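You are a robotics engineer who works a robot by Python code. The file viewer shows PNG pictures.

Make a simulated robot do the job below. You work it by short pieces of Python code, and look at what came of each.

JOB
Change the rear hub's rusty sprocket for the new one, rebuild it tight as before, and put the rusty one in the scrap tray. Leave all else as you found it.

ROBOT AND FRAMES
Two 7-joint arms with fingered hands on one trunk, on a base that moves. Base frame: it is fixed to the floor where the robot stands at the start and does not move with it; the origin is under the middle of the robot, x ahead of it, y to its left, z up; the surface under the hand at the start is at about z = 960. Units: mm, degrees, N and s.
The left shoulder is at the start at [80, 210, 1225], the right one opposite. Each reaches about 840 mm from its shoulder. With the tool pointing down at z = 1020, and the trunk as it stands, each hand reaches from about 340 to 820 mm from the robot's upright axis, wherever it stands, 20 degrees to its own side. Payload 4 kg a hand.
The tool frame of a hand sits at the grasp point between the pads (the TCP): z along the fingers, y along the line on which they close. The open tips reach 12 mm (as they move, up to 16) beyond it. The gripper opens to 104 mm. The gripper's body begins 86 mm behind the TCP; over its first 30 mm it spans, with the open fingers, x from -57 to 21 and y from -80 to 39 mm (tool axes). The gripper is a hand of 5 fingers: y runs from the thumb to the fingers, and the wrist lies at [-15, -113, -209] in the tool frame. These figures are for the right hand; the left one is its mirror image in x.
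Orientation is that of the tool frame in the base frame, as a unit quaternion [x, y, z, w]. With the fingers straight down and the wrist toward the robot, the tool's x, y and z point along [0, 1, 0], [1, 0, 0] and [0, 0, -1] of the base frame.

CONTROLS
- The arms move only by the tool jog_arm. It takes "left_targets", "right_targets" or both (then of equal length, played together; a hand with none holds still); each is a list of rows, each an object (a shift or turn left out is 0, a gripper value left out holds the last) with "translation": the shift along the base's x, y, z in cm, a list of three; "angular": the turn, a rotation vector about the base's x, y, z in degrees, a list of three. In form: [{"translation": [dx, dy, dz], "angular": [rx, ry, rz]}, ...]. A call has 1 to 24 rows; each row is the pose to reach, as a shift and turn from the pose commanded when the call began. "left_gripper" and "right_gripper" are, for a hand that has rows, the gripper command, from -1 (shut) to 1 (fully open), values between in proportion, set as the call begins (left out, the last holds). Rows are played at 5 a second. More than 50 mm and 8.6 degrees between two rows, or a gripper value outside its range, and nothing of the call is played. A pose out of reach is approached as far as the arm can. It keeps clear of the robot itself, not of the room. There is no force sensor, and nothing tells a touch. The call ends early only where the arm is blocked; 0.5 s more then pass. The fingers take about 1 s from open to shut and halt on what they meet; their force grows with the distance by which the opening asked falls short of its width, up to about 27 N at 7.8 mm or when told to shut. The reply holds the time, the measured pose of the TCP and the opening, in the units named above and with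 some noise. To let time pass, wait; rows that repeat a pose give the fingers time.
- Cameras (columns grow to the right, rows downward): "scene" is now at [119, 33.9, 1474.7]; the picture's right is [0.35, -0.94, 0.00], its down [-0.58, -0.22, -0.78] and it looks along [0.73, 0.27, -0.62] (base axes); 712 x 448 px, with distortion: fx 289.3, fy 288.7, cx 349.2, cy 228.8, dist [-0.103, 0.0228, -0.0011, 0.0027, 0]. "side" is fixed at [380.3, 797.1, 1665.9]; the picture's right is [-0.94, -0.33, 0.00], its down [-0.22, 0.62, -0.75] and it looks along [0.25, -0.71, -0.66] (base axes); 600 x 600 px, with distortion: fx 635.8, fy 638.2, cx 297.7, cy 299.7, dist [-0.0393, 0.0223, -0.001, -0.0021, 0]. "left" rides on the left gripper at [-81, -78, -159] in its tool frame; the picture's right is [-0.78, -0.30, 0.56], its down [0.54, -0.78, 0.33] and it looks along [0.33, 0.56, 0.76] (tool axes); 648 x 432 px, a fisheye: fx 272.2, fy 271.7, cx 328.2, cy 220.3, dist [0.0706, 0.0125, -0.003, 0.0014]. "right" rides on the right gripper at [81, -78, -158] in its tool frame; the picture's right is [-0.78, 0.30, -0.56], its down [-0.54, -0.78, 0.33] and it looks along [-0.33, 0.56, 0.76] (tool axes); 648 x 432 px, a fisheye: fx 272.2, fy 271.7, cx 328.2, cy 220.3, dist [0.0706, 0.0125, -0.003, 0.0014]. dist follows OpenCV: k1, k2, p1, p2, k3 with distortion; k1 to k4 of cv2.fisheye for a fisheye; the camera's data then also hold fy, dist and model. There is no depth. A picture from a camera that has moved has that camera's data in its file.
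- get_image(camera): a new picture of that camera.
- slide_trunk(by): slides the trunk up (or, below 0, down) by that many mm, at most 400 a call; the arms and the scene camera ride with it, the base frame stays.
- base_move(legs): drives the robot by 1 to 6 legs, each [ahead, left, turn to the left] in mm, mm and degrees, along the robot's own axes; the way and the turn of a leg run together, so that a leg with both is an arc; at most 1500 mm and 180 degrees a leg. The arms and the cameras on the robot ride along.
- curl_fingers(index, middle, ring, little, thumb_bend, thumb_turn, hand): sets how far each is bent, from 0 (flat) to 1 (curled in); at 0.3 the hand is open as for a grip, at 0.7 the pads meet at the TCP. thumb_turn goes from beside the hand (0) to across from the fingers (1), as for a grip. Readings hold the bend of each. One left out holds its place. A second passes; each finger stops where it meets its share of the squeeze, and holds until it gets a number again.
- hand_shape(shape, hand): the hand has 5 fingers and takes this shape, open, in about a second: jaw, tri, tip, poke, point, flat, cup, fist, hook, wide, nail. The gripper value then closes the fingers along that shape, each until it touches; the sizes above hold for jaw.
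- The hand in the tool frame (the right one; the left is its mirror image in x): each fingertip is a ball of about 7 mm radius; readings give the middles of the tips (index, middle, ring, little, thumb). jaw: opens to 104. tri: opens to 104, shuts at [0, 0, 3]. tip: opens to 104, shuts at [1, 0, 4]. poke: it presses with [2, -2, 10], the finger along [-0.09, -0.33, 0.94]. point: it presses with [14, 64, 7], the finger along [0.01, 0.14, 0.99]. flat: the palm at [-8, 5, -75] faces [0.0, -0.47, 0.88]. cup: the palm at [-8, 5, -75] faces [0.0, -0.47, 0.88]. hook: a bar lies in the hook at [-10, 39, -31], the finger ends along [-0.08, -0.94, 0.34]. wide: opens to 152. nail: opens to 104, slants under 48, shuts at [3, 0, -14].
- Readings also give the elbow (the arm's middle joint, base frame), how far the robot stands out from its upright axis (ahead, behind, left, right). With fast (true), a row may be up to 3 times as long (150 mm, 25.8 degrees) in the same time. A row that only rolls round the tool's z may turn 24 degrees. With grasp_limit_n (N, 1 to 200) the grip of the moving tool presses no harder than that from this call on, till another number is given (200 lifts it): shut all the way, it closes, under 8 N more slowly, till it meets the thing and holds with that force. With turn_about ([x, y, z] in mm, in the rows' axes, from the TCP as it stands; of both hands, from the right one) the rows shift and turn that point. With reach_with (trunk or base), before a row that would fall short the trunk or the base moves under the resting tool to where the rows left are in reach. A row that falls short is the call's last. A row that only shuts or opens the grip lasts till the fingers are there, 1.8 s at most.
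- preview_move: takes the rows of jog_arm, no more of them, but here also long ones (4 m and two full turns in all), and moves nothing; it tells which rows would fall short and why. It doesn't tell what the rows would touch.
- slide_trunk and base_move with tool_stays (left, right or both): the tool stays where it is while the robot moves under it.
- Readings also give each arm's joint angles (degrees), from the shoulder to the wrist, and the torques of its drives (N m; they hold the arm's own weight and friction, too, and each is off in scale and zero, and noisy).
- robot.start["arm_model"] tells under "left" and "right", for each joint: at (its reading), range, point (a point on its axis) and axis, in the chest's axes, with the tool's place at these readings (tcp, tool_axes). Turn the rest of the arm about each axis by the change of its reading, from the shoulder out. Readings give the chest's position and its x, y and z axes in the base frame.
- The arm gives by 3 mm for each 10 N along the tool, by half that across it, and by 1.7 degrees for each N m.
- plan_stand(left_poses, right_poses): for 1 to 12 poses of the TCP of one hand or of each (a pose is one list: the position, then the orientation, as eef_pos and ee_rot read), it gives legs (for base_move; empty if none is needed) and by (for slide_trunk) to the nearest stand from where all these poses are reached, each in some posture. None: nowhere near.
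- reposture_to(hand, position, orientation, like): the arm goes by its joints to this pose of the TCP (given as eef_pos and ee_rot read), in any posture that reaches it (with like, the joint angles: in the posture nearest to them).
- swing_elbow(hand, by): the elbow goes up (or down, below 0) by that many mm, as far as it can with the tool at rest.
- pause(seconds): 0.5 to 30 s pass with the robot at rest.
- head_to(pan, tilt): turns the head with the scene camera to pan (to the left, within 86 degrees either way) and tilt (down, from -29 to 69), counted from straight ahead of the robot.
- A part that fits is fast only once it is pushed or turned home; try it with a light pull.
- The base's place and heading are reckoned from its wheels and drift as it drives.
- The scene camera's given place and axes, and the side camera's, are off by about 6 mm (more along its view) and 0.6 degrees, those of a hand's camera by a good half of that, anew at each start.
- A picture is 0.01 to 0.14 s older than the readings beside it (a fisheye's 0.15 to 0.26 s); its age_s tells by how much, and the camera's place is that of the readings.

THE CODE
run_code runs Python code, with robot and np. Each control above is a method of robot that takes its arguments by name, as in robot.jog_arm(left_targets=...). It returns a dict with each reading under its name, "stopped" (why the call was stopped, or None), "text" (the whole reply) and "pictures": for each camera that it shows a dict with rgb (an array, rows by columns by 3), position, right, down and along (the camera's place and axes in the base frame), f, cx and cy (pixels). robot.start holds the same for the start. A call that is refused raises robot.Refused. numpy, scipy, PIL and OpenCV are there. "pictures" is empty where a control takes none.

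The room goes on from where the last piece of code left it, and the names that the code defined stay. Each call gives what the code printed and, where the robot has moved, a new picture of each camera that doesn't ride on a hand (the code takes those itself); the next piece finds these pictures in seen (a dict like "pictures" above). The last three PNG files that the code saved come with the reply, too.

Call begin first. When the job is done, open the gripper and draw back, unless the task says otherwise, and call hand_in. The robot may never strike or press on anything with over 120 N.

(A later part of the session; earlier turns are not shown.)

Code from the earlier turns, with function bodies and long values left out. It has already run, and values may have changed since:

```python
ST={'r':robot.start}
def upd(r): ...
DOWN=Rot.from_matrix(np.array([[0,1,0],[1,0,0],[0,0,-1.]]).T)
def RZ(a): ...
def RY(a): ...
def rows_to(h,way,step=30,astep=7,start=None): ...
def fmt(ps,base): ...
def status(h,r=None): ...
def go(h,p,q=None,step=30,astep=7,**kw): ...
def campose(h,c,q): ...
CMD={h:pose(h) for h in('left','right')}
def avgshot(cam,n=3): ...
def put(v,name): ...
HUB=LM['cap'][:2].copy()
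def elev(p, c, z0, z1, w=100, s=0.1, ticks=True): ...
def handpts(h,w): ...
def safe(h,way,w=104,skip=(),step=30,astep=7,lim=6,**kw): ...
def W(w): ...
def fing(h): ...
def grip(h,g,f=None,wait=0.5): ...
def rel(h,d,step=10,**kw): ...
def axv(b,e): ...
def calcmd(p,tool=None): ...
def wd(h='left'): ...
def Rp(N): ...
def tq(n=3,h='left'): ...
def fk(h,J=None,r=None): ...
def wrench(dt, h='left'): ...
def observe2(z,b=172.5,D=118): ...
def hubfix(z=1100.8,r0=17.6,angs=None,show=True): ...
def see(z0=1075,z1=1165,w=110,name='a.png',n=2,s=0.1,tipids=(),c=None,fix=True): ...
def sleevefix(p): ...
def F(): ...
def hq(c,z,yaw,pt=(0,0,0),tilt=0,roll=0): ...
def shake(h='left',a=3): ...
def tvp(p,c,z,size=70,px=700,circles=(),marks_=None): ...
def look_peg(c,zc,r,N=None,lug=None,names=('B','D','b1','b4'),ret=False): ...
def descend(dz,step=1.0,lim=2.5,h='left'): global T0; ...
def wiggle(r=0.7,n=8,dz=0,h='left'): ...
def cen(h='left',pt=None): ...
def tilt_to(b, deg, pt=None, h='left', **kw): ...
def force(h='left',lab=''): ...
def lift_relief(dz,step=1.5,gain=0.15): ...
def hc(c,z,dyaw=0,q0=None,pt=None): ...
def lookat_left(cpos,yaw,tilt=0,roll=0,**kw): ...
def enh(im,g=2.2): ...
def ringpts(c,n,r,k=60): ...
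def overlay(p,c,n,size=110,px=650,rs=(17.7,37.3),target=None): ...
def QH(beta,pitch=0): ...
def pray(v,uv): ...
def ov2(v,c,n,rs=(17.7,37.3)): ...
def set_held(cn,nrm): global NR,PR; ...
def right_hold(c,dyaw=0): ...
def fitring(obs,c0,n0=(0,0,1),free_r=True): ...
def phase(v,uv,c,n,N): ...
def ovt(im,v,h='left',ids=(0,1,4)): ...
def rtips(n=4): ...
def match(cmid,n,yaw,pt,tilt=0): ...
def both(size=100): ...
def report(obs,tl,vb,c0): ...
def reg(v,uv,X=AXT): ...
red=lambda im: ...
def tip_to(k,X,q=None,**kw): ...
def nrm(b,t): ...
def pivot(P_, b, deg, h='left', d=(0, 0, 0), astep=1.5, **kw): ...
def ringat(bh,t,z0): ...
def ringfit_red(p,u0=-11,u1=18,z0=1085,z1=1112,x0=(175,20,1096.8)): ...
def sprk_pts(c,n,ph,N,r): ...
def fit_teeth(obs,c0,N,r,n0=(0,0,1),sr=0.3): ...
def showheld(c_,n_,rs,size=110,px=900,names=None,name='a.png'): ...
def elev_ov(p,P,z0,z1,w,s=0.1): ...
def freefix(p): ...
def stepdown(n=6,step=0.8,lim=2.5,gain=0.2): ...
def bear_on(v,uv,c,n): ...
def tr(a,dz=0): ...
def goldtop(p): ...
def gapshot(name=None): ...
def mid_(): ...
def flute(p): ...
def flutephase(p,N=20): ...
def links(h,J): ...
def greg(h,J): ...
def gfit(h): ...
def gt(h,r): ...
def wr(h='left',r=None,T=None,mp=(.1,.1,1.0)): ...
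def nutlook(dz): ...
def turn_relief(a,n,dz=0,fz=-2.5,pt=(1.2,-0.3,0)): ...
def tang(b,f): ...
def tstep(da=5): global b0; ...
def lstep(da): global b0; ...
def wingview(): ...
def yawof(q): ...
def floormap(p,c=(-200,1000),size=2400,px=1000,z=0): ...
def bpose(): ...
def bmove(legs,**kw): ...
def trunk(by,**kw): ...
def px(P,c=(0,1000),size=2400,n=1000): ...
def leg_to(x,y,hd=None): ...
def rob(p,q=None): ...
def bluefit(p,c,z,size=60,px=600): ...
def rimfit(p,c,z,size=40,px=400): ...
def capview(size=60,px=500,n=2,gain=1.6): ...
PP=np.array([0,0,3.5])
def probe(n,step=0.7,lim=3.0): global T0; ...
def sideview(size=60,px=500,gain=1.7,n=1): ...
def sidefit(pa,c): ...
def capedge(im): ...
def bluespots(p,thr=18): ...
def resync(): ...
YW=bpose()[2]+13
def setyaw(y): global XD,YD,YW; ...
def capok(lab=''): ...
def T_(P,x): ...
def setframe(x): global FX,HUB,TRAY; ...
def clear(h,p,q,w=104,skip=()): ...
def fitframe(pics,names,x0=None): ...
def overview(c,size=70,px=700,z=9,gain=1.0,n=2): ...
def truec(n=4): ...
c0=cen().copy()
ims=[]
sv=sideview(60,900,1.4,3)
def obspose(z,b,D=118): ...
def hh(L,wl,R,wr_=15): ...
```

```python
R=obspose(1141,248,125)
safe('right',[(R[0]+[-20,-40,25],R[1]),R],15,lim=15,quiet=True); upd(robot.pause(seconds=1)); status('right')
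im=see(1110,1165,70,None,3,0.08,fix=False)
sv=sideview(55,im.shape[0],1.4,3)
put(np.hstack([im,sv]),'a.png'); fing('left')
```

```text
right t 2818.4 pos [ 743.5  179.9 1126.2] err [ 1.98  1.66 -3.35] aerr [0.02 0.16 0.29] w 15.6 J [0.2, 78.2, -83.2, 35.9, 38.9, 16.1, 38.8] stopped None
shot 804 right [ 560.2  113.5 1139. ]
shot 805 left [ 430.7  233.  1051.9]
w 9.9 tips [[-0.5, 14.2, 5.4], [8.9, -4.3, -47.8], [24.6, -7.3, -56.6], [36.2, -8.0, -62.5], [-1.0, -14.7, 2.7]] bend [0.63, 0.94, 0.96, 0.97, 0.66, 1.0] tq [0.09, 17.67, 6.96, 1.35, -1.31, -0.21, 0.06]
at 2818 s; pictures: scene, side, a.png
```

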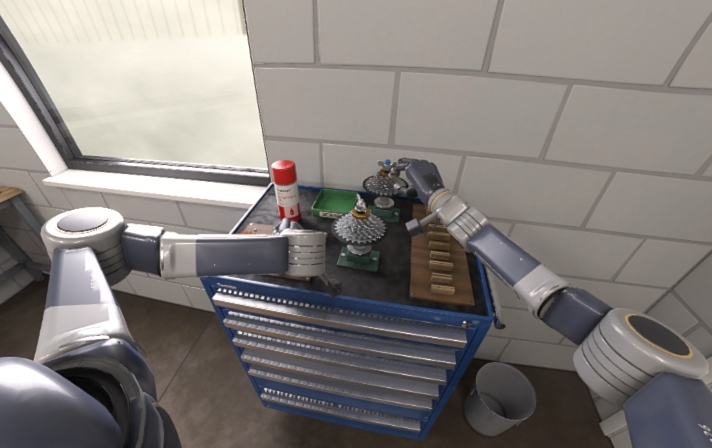

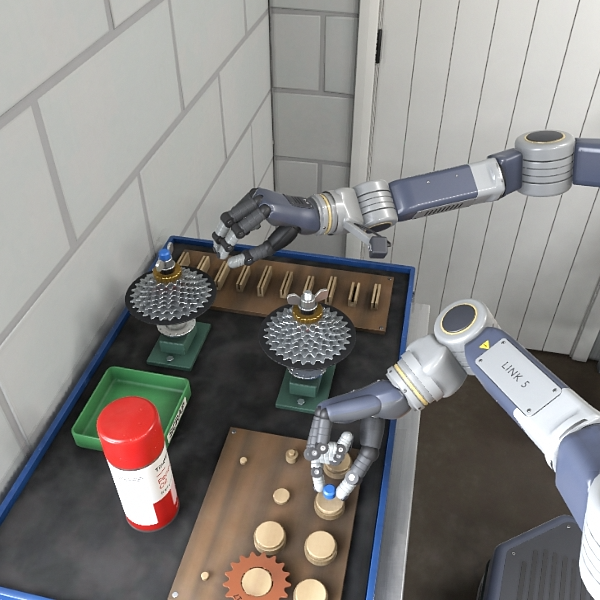

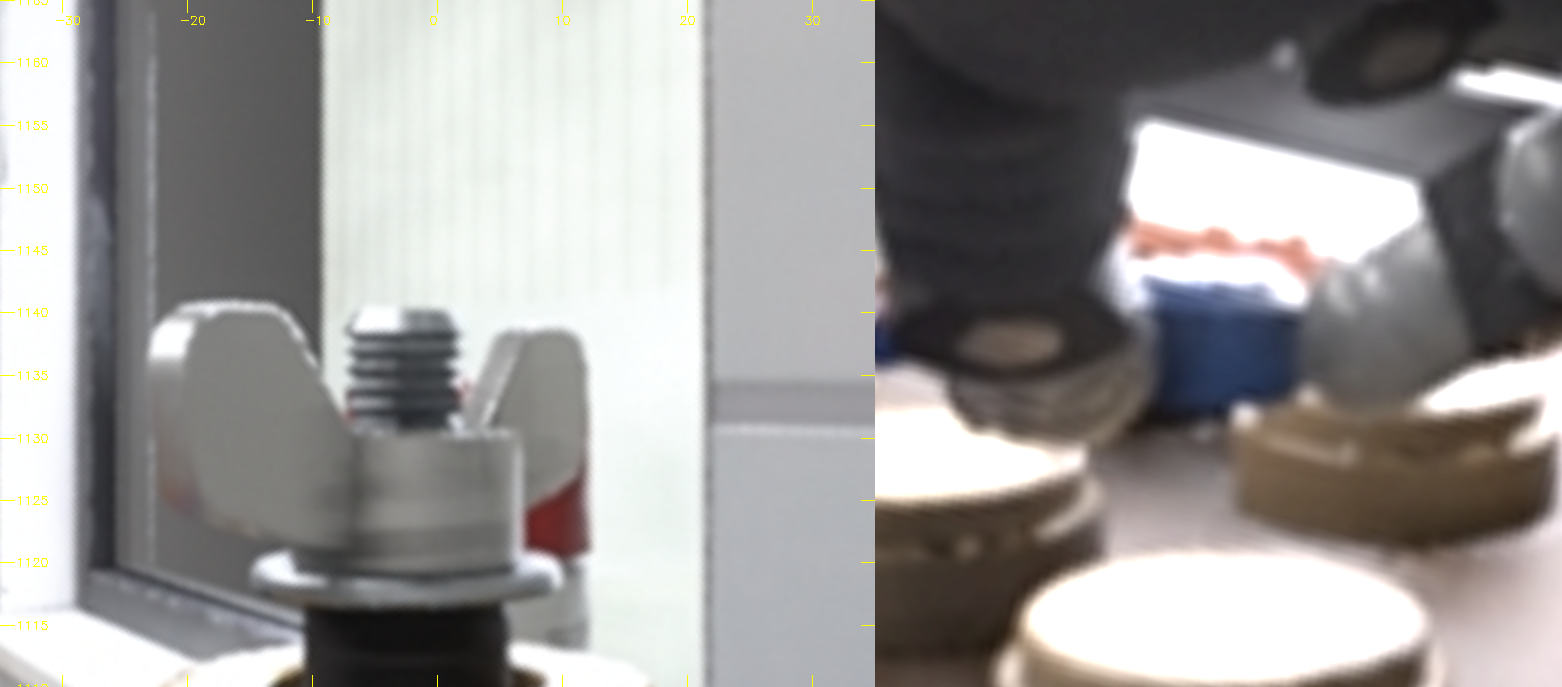

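```python
YW2=-62; RL=52
way=[hq(c0,1030,0,PP,roll=49),hq([520,400],1110,-15,PP,roll=50),hq([545,350],1172,-35,PP,roll=RL),hq(HUB,1172,YW2,PP,roll=RL)]
rows=rows_to('left',way,8,3)
print('hh',min(hh(r,15,CMD['right']) for r in rows))
safe('left',way,15,step=16,astep=4,lim=3,quiet=True); upd(robot.pause(seconds=0.6)); status('left'); fing('left')
im=see(1125,1185,70,None,3,0.08,fix=False)
sv=sideview(70,im.shape[0],1.2,3)
put(np.hstack([im,sv]),'a.png')
```

```text
hh 42.645638002730834
left t 2824.5 pos [ 606.9  223.5 1174.9] err [ 2.59 -2.29  0.75] aerr [-0.21  0.09  0.37] w 9.8 J [48.8, 97.1, -76.5, 97.9, 60.0, -54.1, -19.7] stopped None
w 9.8 tips [[-0.5, 14.2, 5.4], [8.9, -4.3, -47.8], [24.6, -7.3, -56.6], [36.2, -8.0, -62.5], [-1.0, -14.7, 2.7]] bend [0.63, 0.94, 0.96, 0.97, 0.66, 1.0] tq [-0.11, 17.67, 8.54, 0.05, -0.82, 0.96, 0.11]
shot 806 right [ 560.2  113.3 1139.1]
shot 807 left [ 415.4  209.9 1208. ]
at 2825 s; pictures: scene, side, a.png
```

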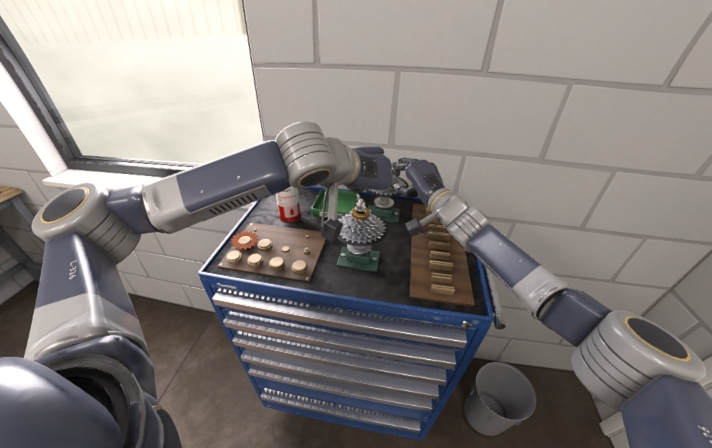

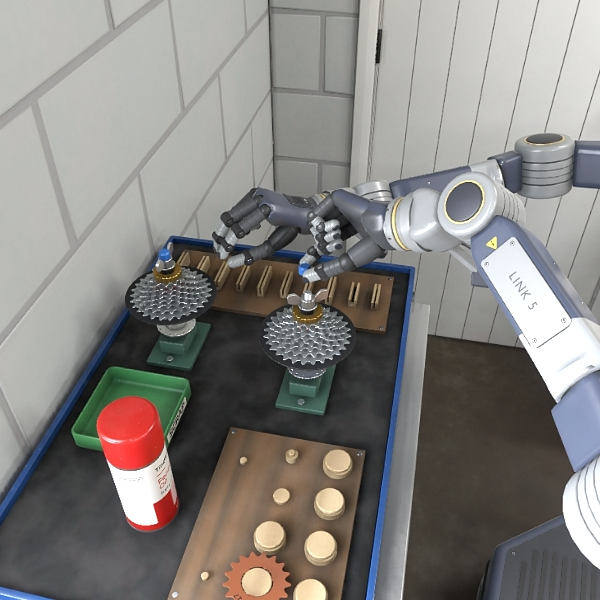

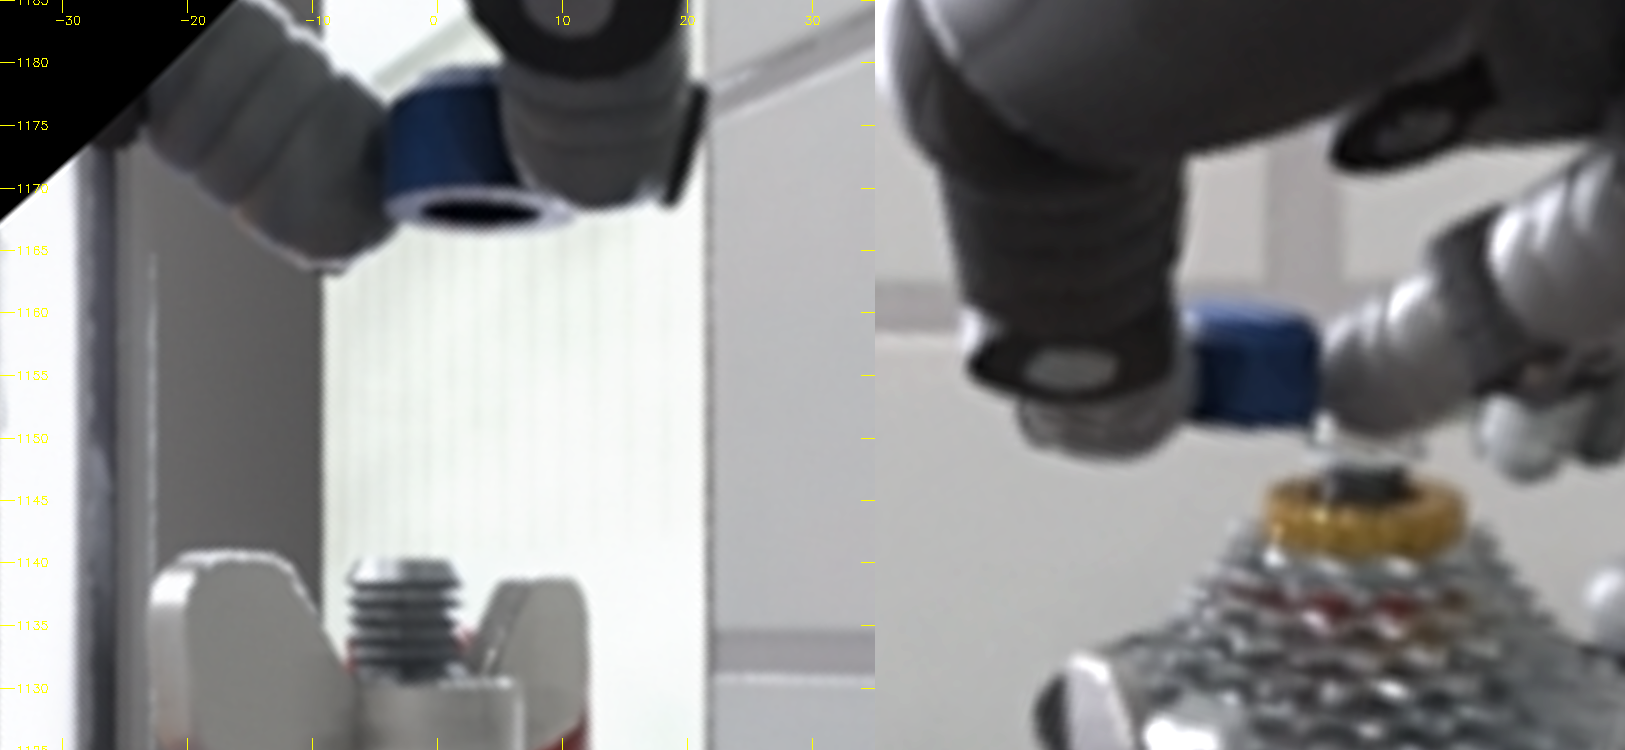

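```python
RT1=np.array([np.sin(np.radians(68)),-np.cos(np.radians(68)),0])
def two(n=3,z0=1127,z1=1163,w=44,s=0.055,g2=1.3):
    im=see(z0,z1,w,None,n,s,fix=False)
    a=avgshot('left',n); ST['a']=a; pa=calcmd(a); c=cen()
    im2=elev(pa,c,c[2]-(z1-z0)*0.62,c[2]+(z1-z0)*0.38,w,s); im2=np.clip(im2*g2,0,255).astype(np.uint8)
    h=min(im.shape[0],im2.shape[0]); put(np.hstack([im[:h],im2[:h]]),'a.png')
    d=np.r_[c[:2]-pa['position'][:2],0]; d/=np.linalg.norm(d); ST['RT2']=np.cross(d,[0,0,1]); print('cen',c,'rt2',ST['RT2'])
    return im,im2
rel('left',-5*RT1+[0,0,-22],step=5,quiet=True); upd(robot.pause(seconds=0.8)); _=two()
```

```text
shot 808 right [ 560.1  113.3 1139.1]
shot 809 left [ 406.7  211.6 1185.5]
cen [ 602.11  228.96 1150.  ] rt2 [ 0.09 -1.    0.  ]
at 2827 s; pictures: scene, side, a.png
```

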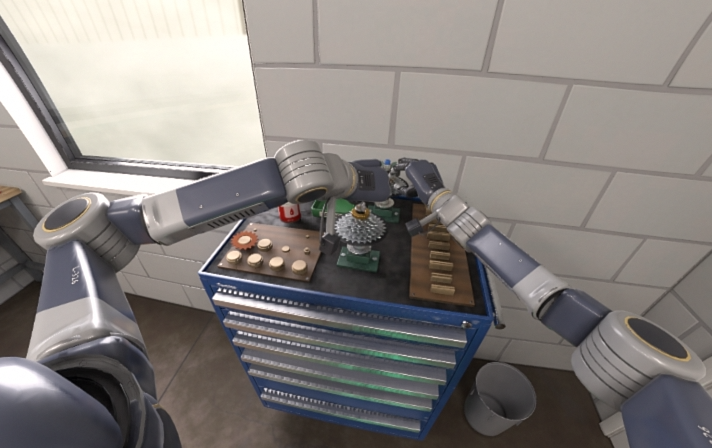

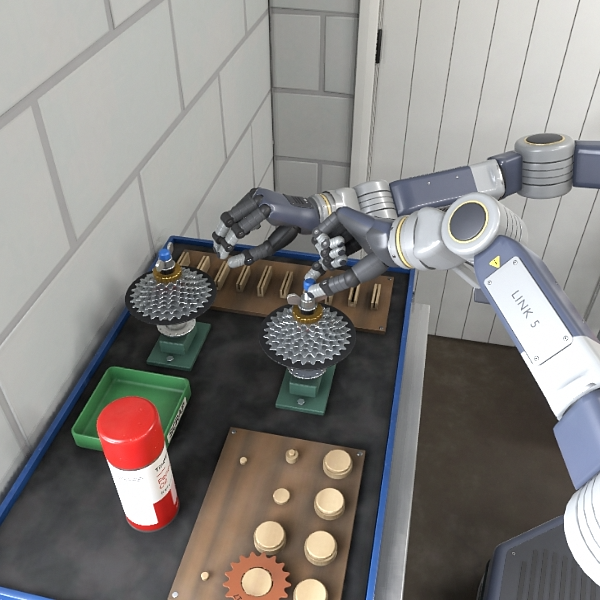

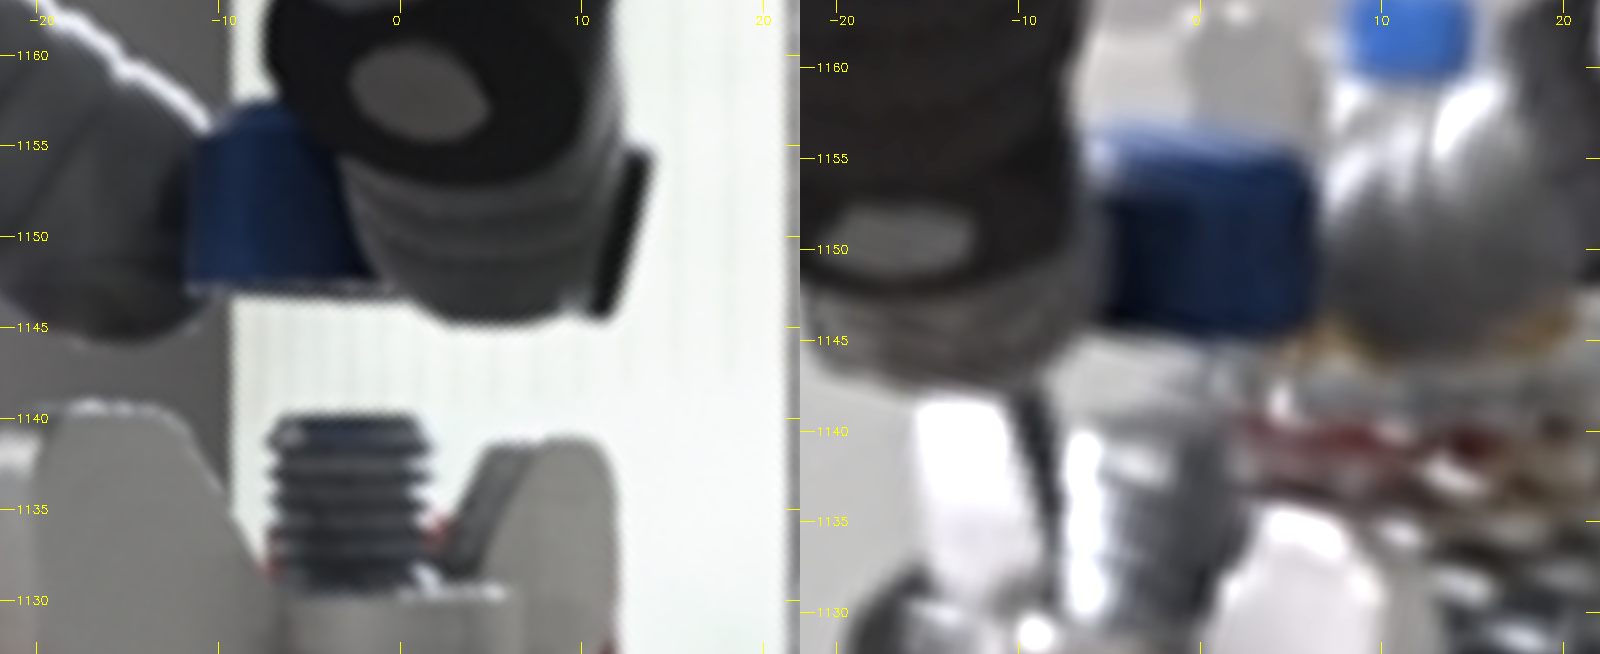

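```python
def fixxy(a,b,dz=0,g=1.0):
    d=np.linalg.solve(np.array([RT1[:2],ST['RT2'][:2]]),[a,b])*g; print('move',d,dz)
    rel('left',np.r_[d,dz],step=2,quiet=True); upd(robot.pause(seconds=0.8))
fixxy(1.25,-1.7,-4,0.9); _=two()
```

```text
move [1.9 1.7] -4
shot 810 right [ 560.2  113.2 1139.1]
shot 811 left [ 409.4  211.6 1182.3]
cen [ 604.01  230.66 1146.  ] rt2 [ 0.09 -1.    0.  ]
at 2828 s; pictures: scene, side, a.png
```

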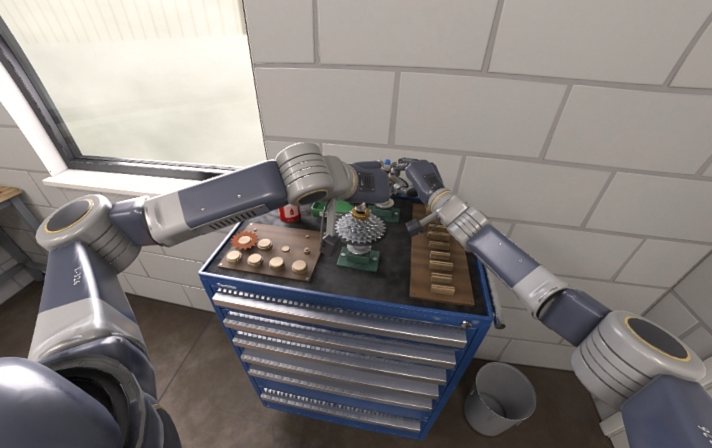

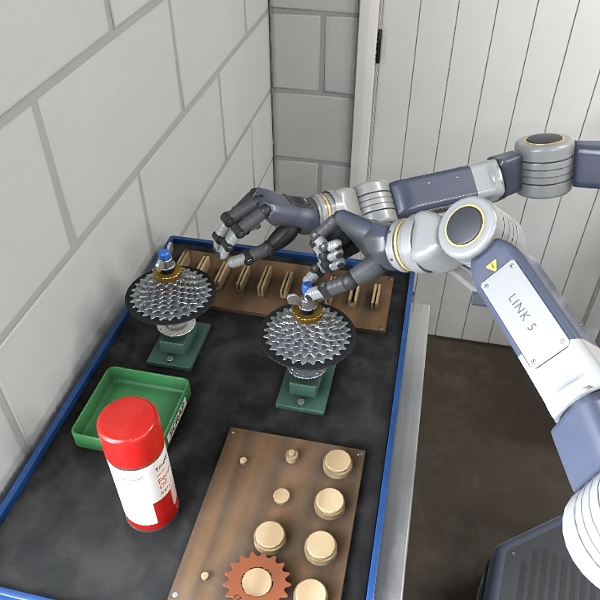

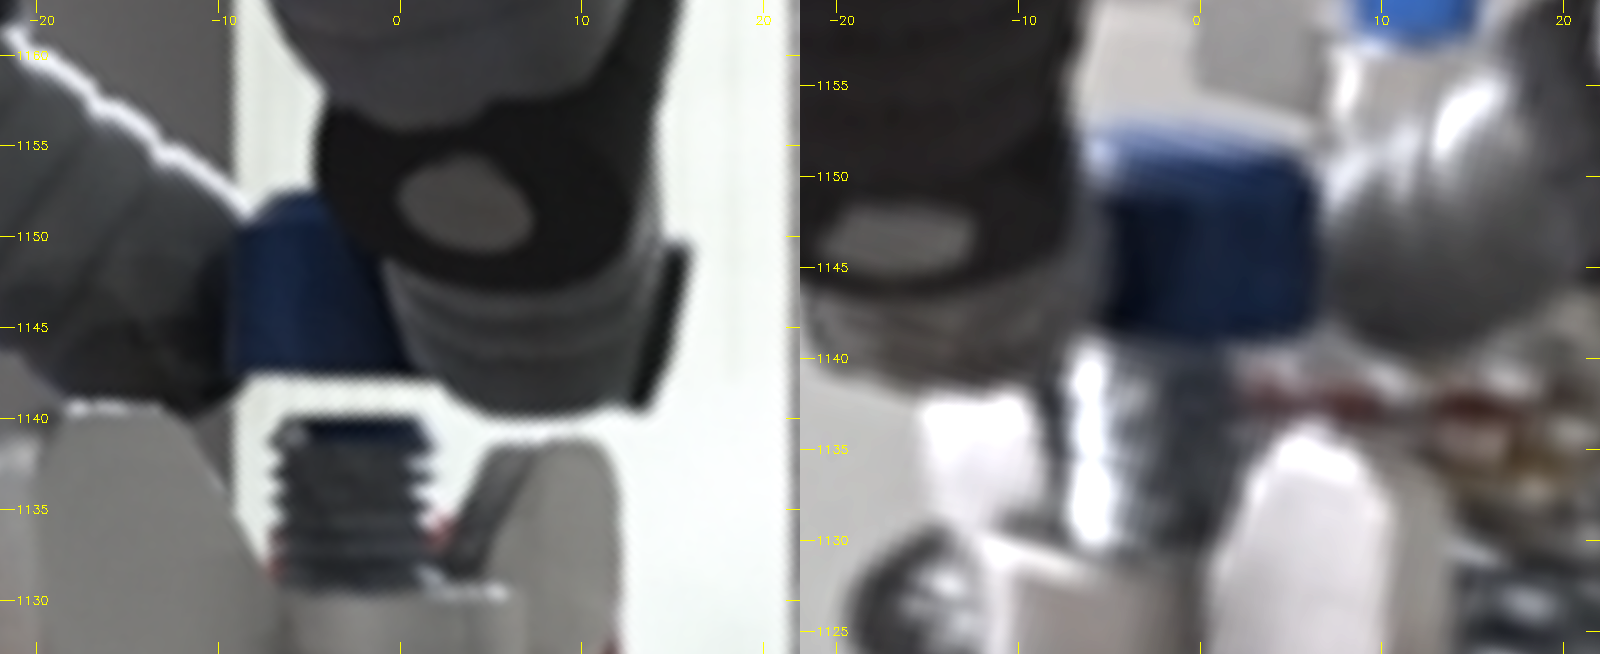

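```python
fixxy(-0.9,-1.6,0,0.9); _=two()
```

```text
move [-0.3   1.42] 0
shot 812 right [ 560.1  113.3 1139.1]
shot 813 left [ 408.5  213.9 1183.6]
cen [ 603.71  232.07 1146.  ] rt2 [ 0.09 -1.    0.  ]
at 2830 s; pictures: scene, side, a.png
```

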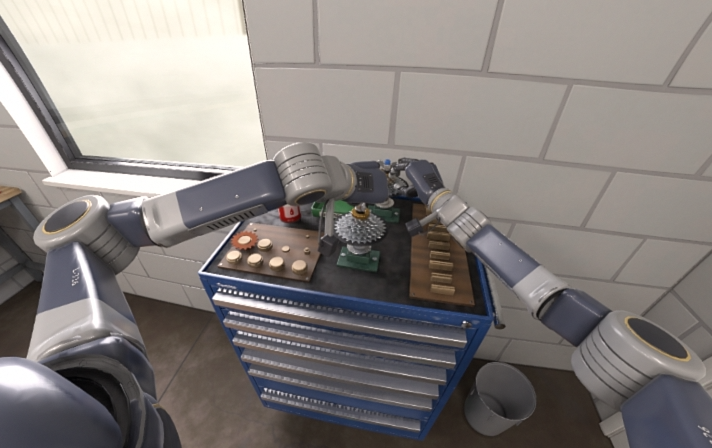

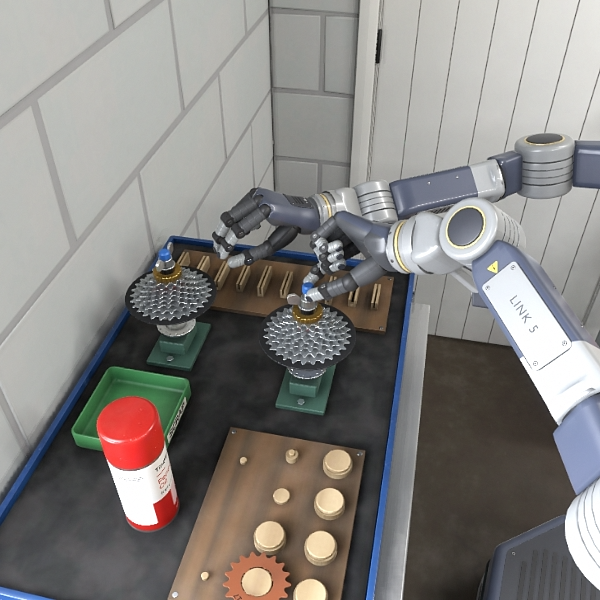

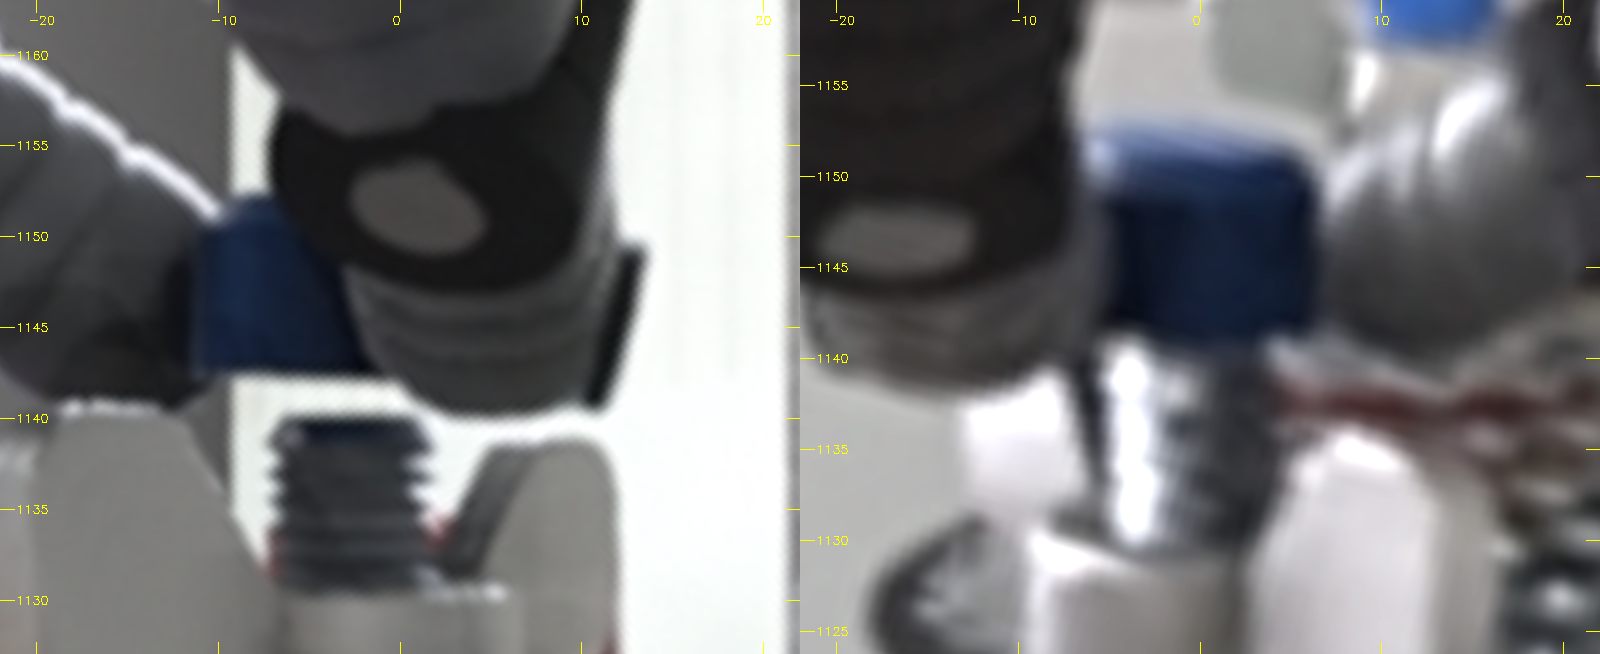

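```python
fixxy(0.85,0.5,-1.3,0.6); _=two()
```

```text
move [ 0.44 -0.26] -1.3
shot 814 right [ 560.2  113.3 1139.1]
shot 815 left [ 409.7  212.9 1181. ]
cen [ 604.15  231.81 1144.7 ] rt2 [ 0.09 -1.    0.  ]
at 2831 s; pictures: scene, side, a.png
```

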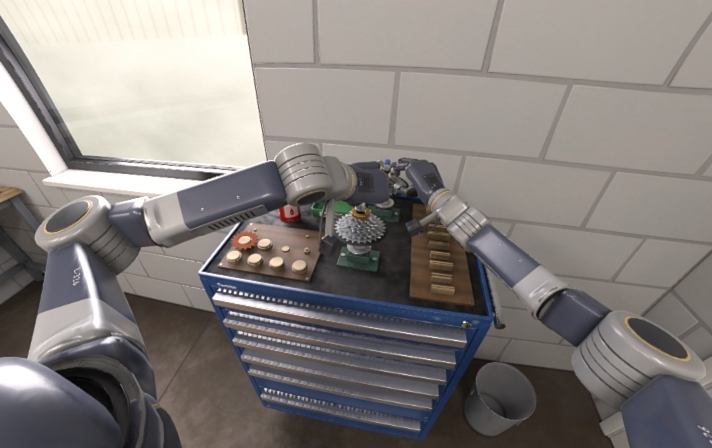

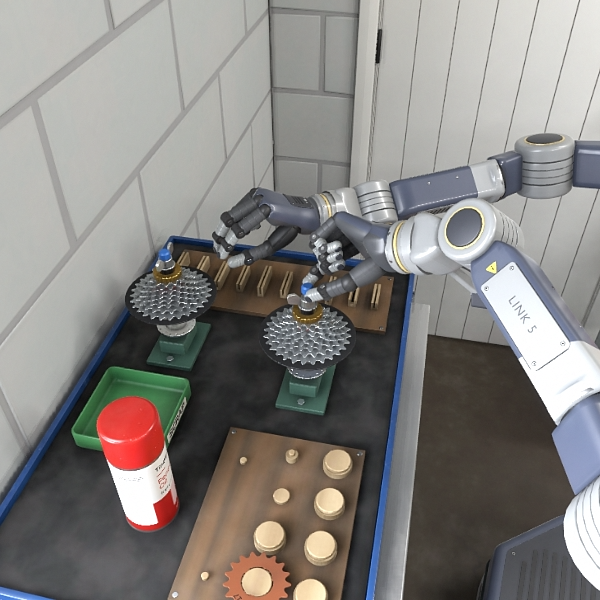

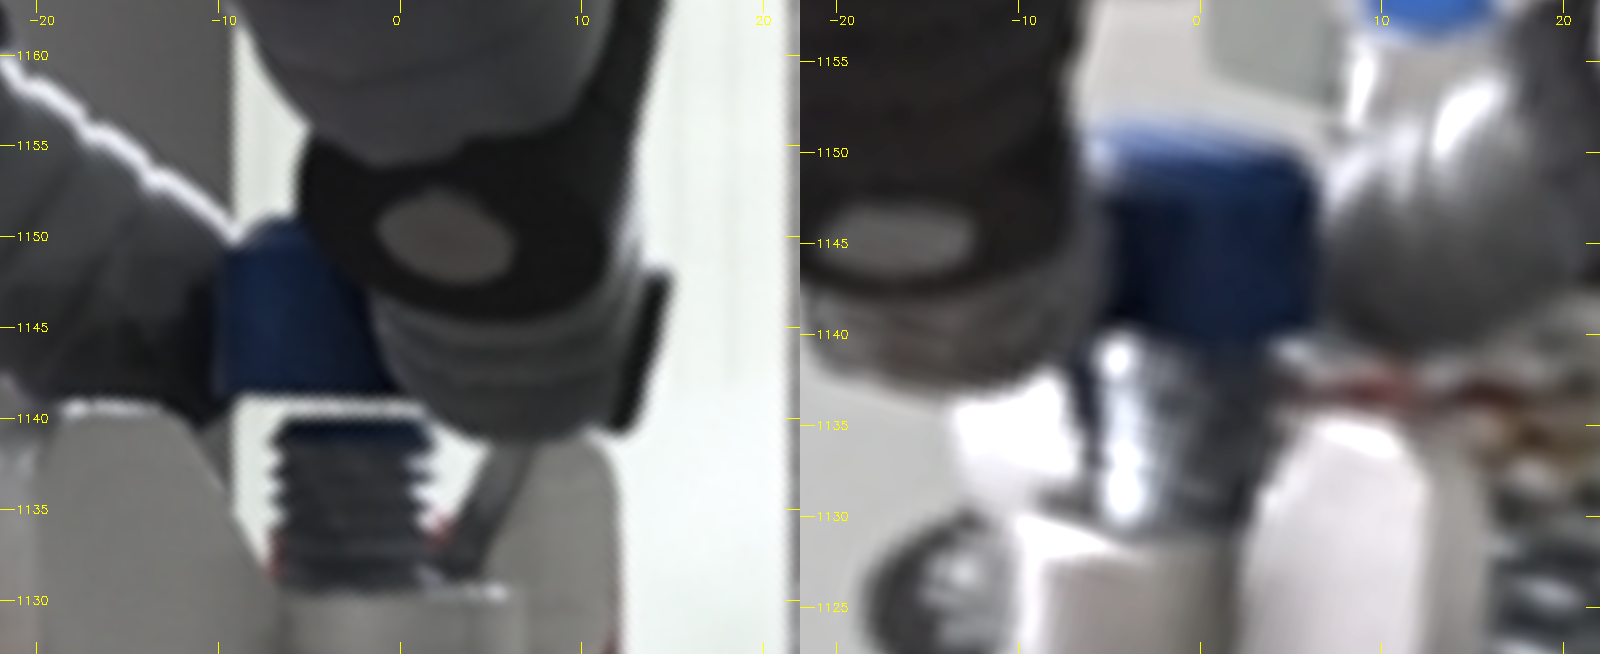

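```python
T0=tq(2)
for k in range(3):
    rel('left',[-0.07,0,-0.8],quiet=True); f=force()
    if f[2]<-1.5: break
_=two()
```

```text
c [ 604.08  231.81 1143.9 ] F [ 0.67  0.21 -0.51] w 9.8
 c [ 604.01  231.81 1143.1 ] F [-0.32  0.34 -1.08] w 9.8
 c [ 603.94  231.81 1142.3 ] F [ 0.3   0.61 -1.53] w 9.8
shot 816 right [ 560.1  113.  1139.2]
shot 817 left [ 408.6  214.6 1178.7]
cen [ 603.94  231.81 1142.3 ] rt2 [ 0.09 -1.    0.  ]
at 2835 s; pictures: scene, side, a.png
```

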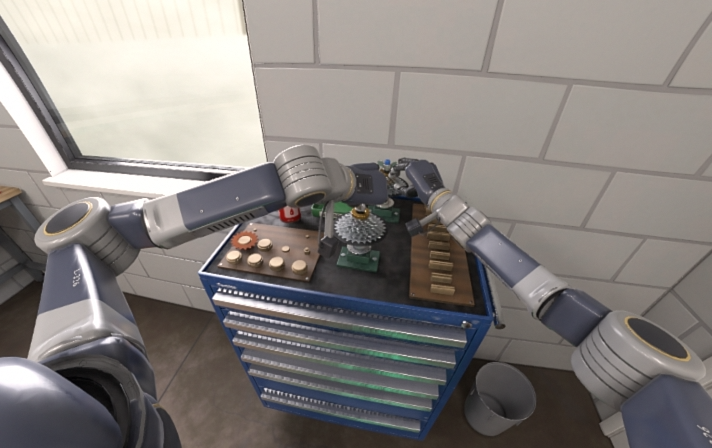

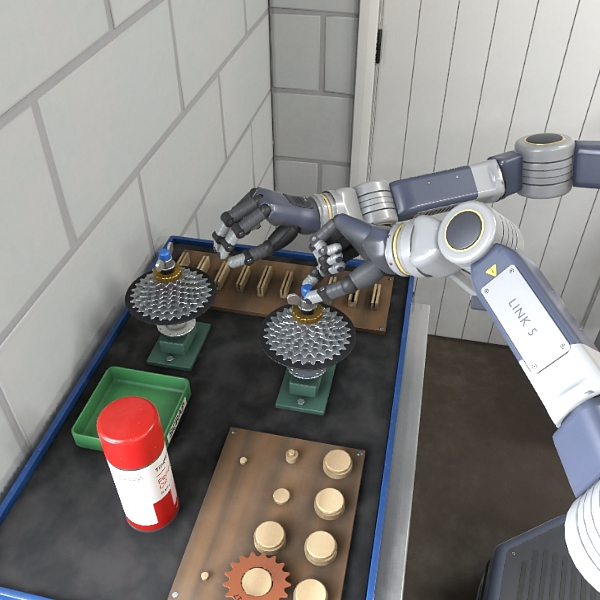

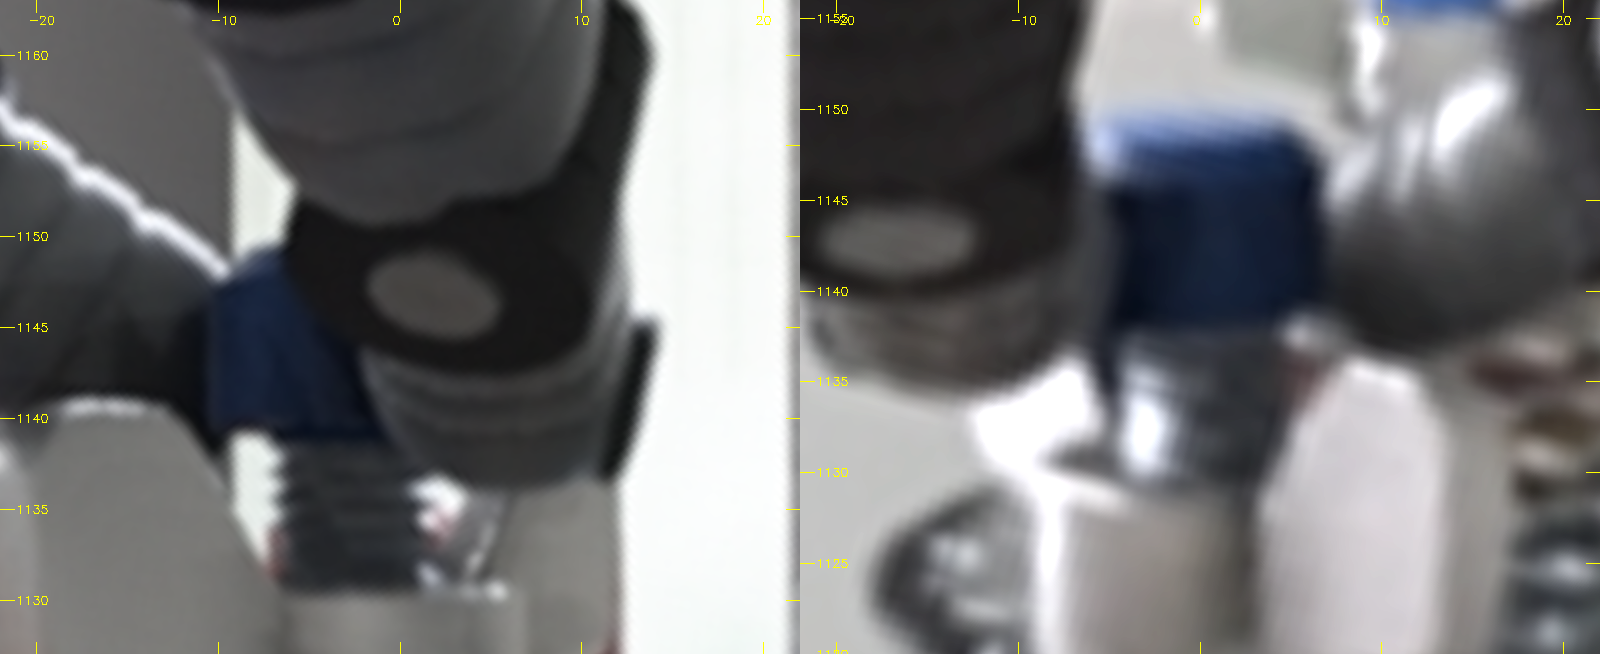

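```python
fixxy(0.1,0.8,0,0.8); force()
rel('left',[0,0,-0.8],quiet=True); force()
_=two()
```

```text
move [-0.18 -0.66] 0
 c [ 603.76  231.15 1142.3 ] F [-0.21  0.17 -0.36] w 9.8
 c [ 603.76  231.15 1141.5 ] F [ 1.17 -0.01 -2.16] w 9.9
shot 818 right [ 560.1  113.  1139.1]
shot 819 left [ 408.8  213.4 1177.5]
cen [ 603.76  231.15 1141.5 ] rt2 [ 0.09 -1.    0.  ]
at 2838 s; pictures: scene, side, a.png
```

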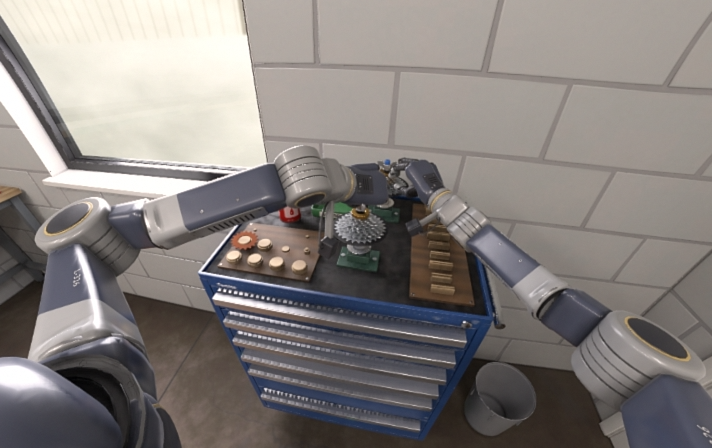

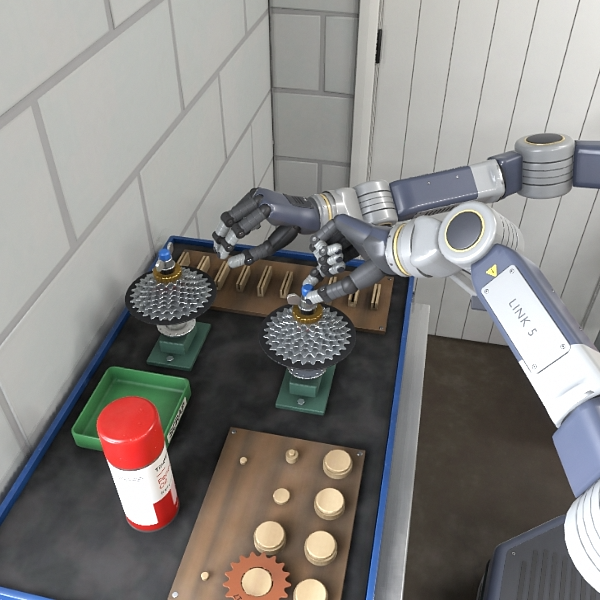

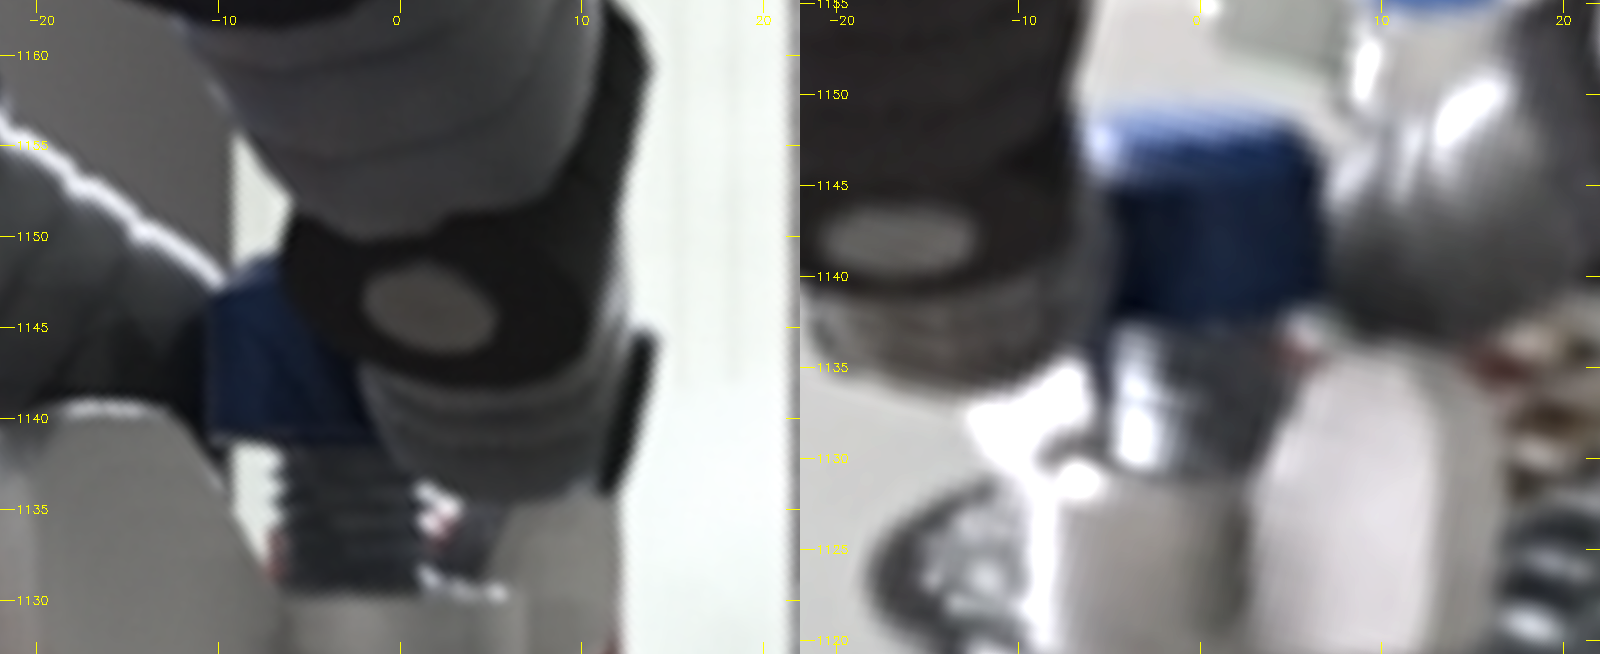

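```python
rel('left',[0,-0.2,-0.6],quiet=True); force()
rel('left',[0,0,-0.6],quiet=True); force(); force()
_=two()
```

```text
c [ 603.76  230.95 1140.9 ] F [ 0.59 -0.37 -0.2 ] w 9.9
 c [ 603.76  230.95 1140.3 ] F [ 0.15 -0.08  0.53] w 9.9
 c [ 603.76  230.95 1140.3 ] F [ 0.75 -0.2   0.05] w 9.9
shot 820 right [ 560.1  113.3 1139.2]
shot 821 left [ 409.   213.5 1176.6]
cen [ 603.76  230.95 1140.3 ] rt2 [ 0.09 -1.    0.  ]
at 2840 s; pictures: scene, side, a.png
```

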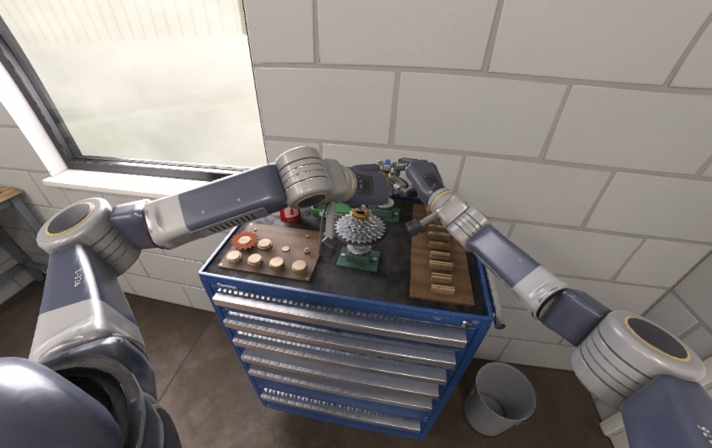

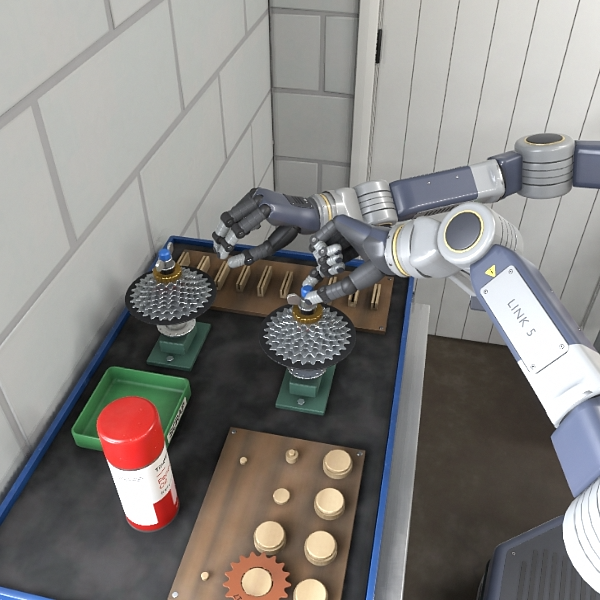

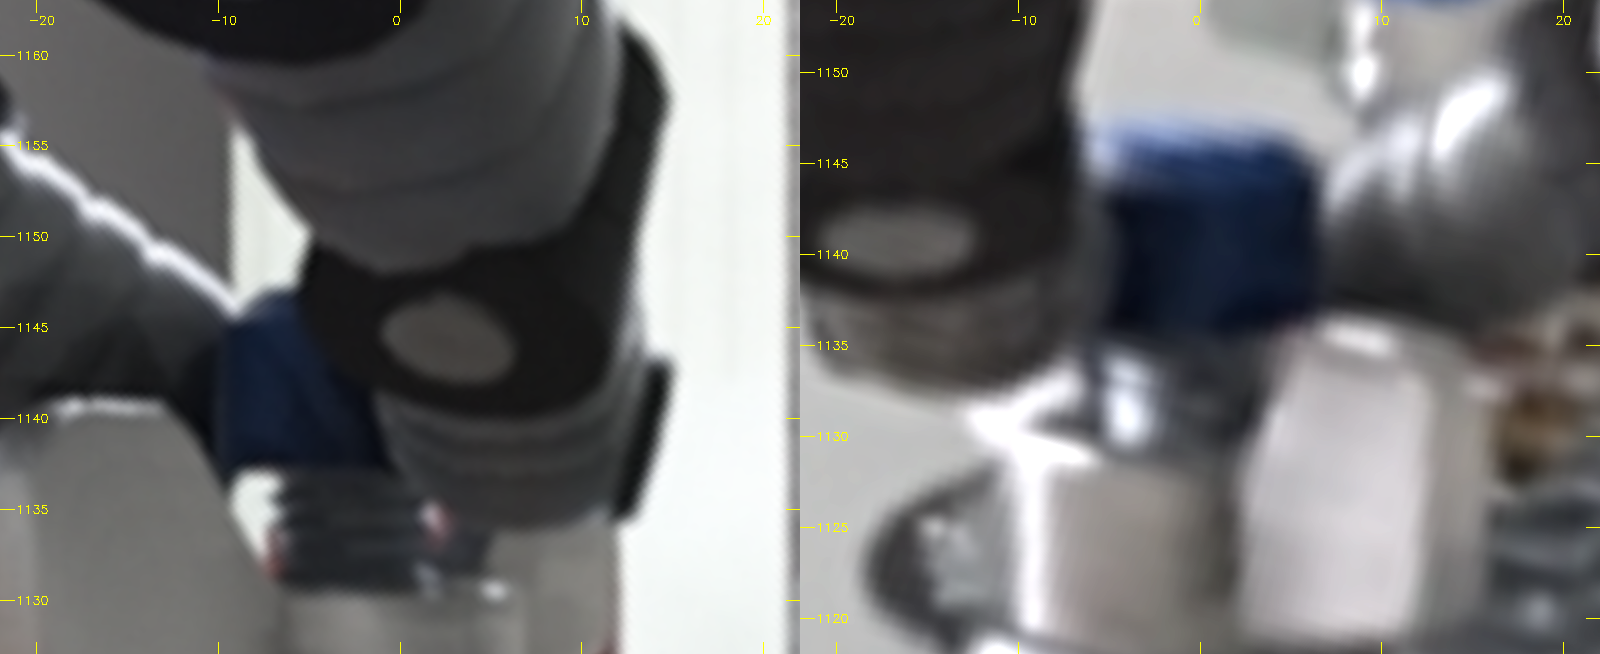

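```python
for k in range(6):
    rel('left',[0,0,-0.7],quiet=True); f=force()
    if f[2]<-2.2: break
_=two()
```

```text
c [ 603.76  230.95 1139.6 ] F [-0.36  0.04  0.23] w 9.9
 c [ 603.76  230.95 1138.9 ] F [ 0.71 -0.16  0.13] w 9.9
 c [ 603.76  230.95 1138.2 ] F [0.06 0.09 0.14] w 9.9
 c [ 603.76  230.95 1137.5 ] F [ 0.78 -0.01 -0.17] w 9.9
 c [ 603.76  230.95 1136.8 ] F [ 0.41 -0.67 -0.23] w 9.9
 c [ 603.76  230.95 1136.1 ] F [-0.89 -0.48  0.22] w 9.9
shot 822 right [ 560.2  113.4 1139.1]
shot 823 left [ 408.5  212.7 1171.7]
cen [ 603.76  230.95 1136.1 ] rt2 [ 0.09 -1.    0.  ]
at 2846 s; pictures: scene, side, a.png
```

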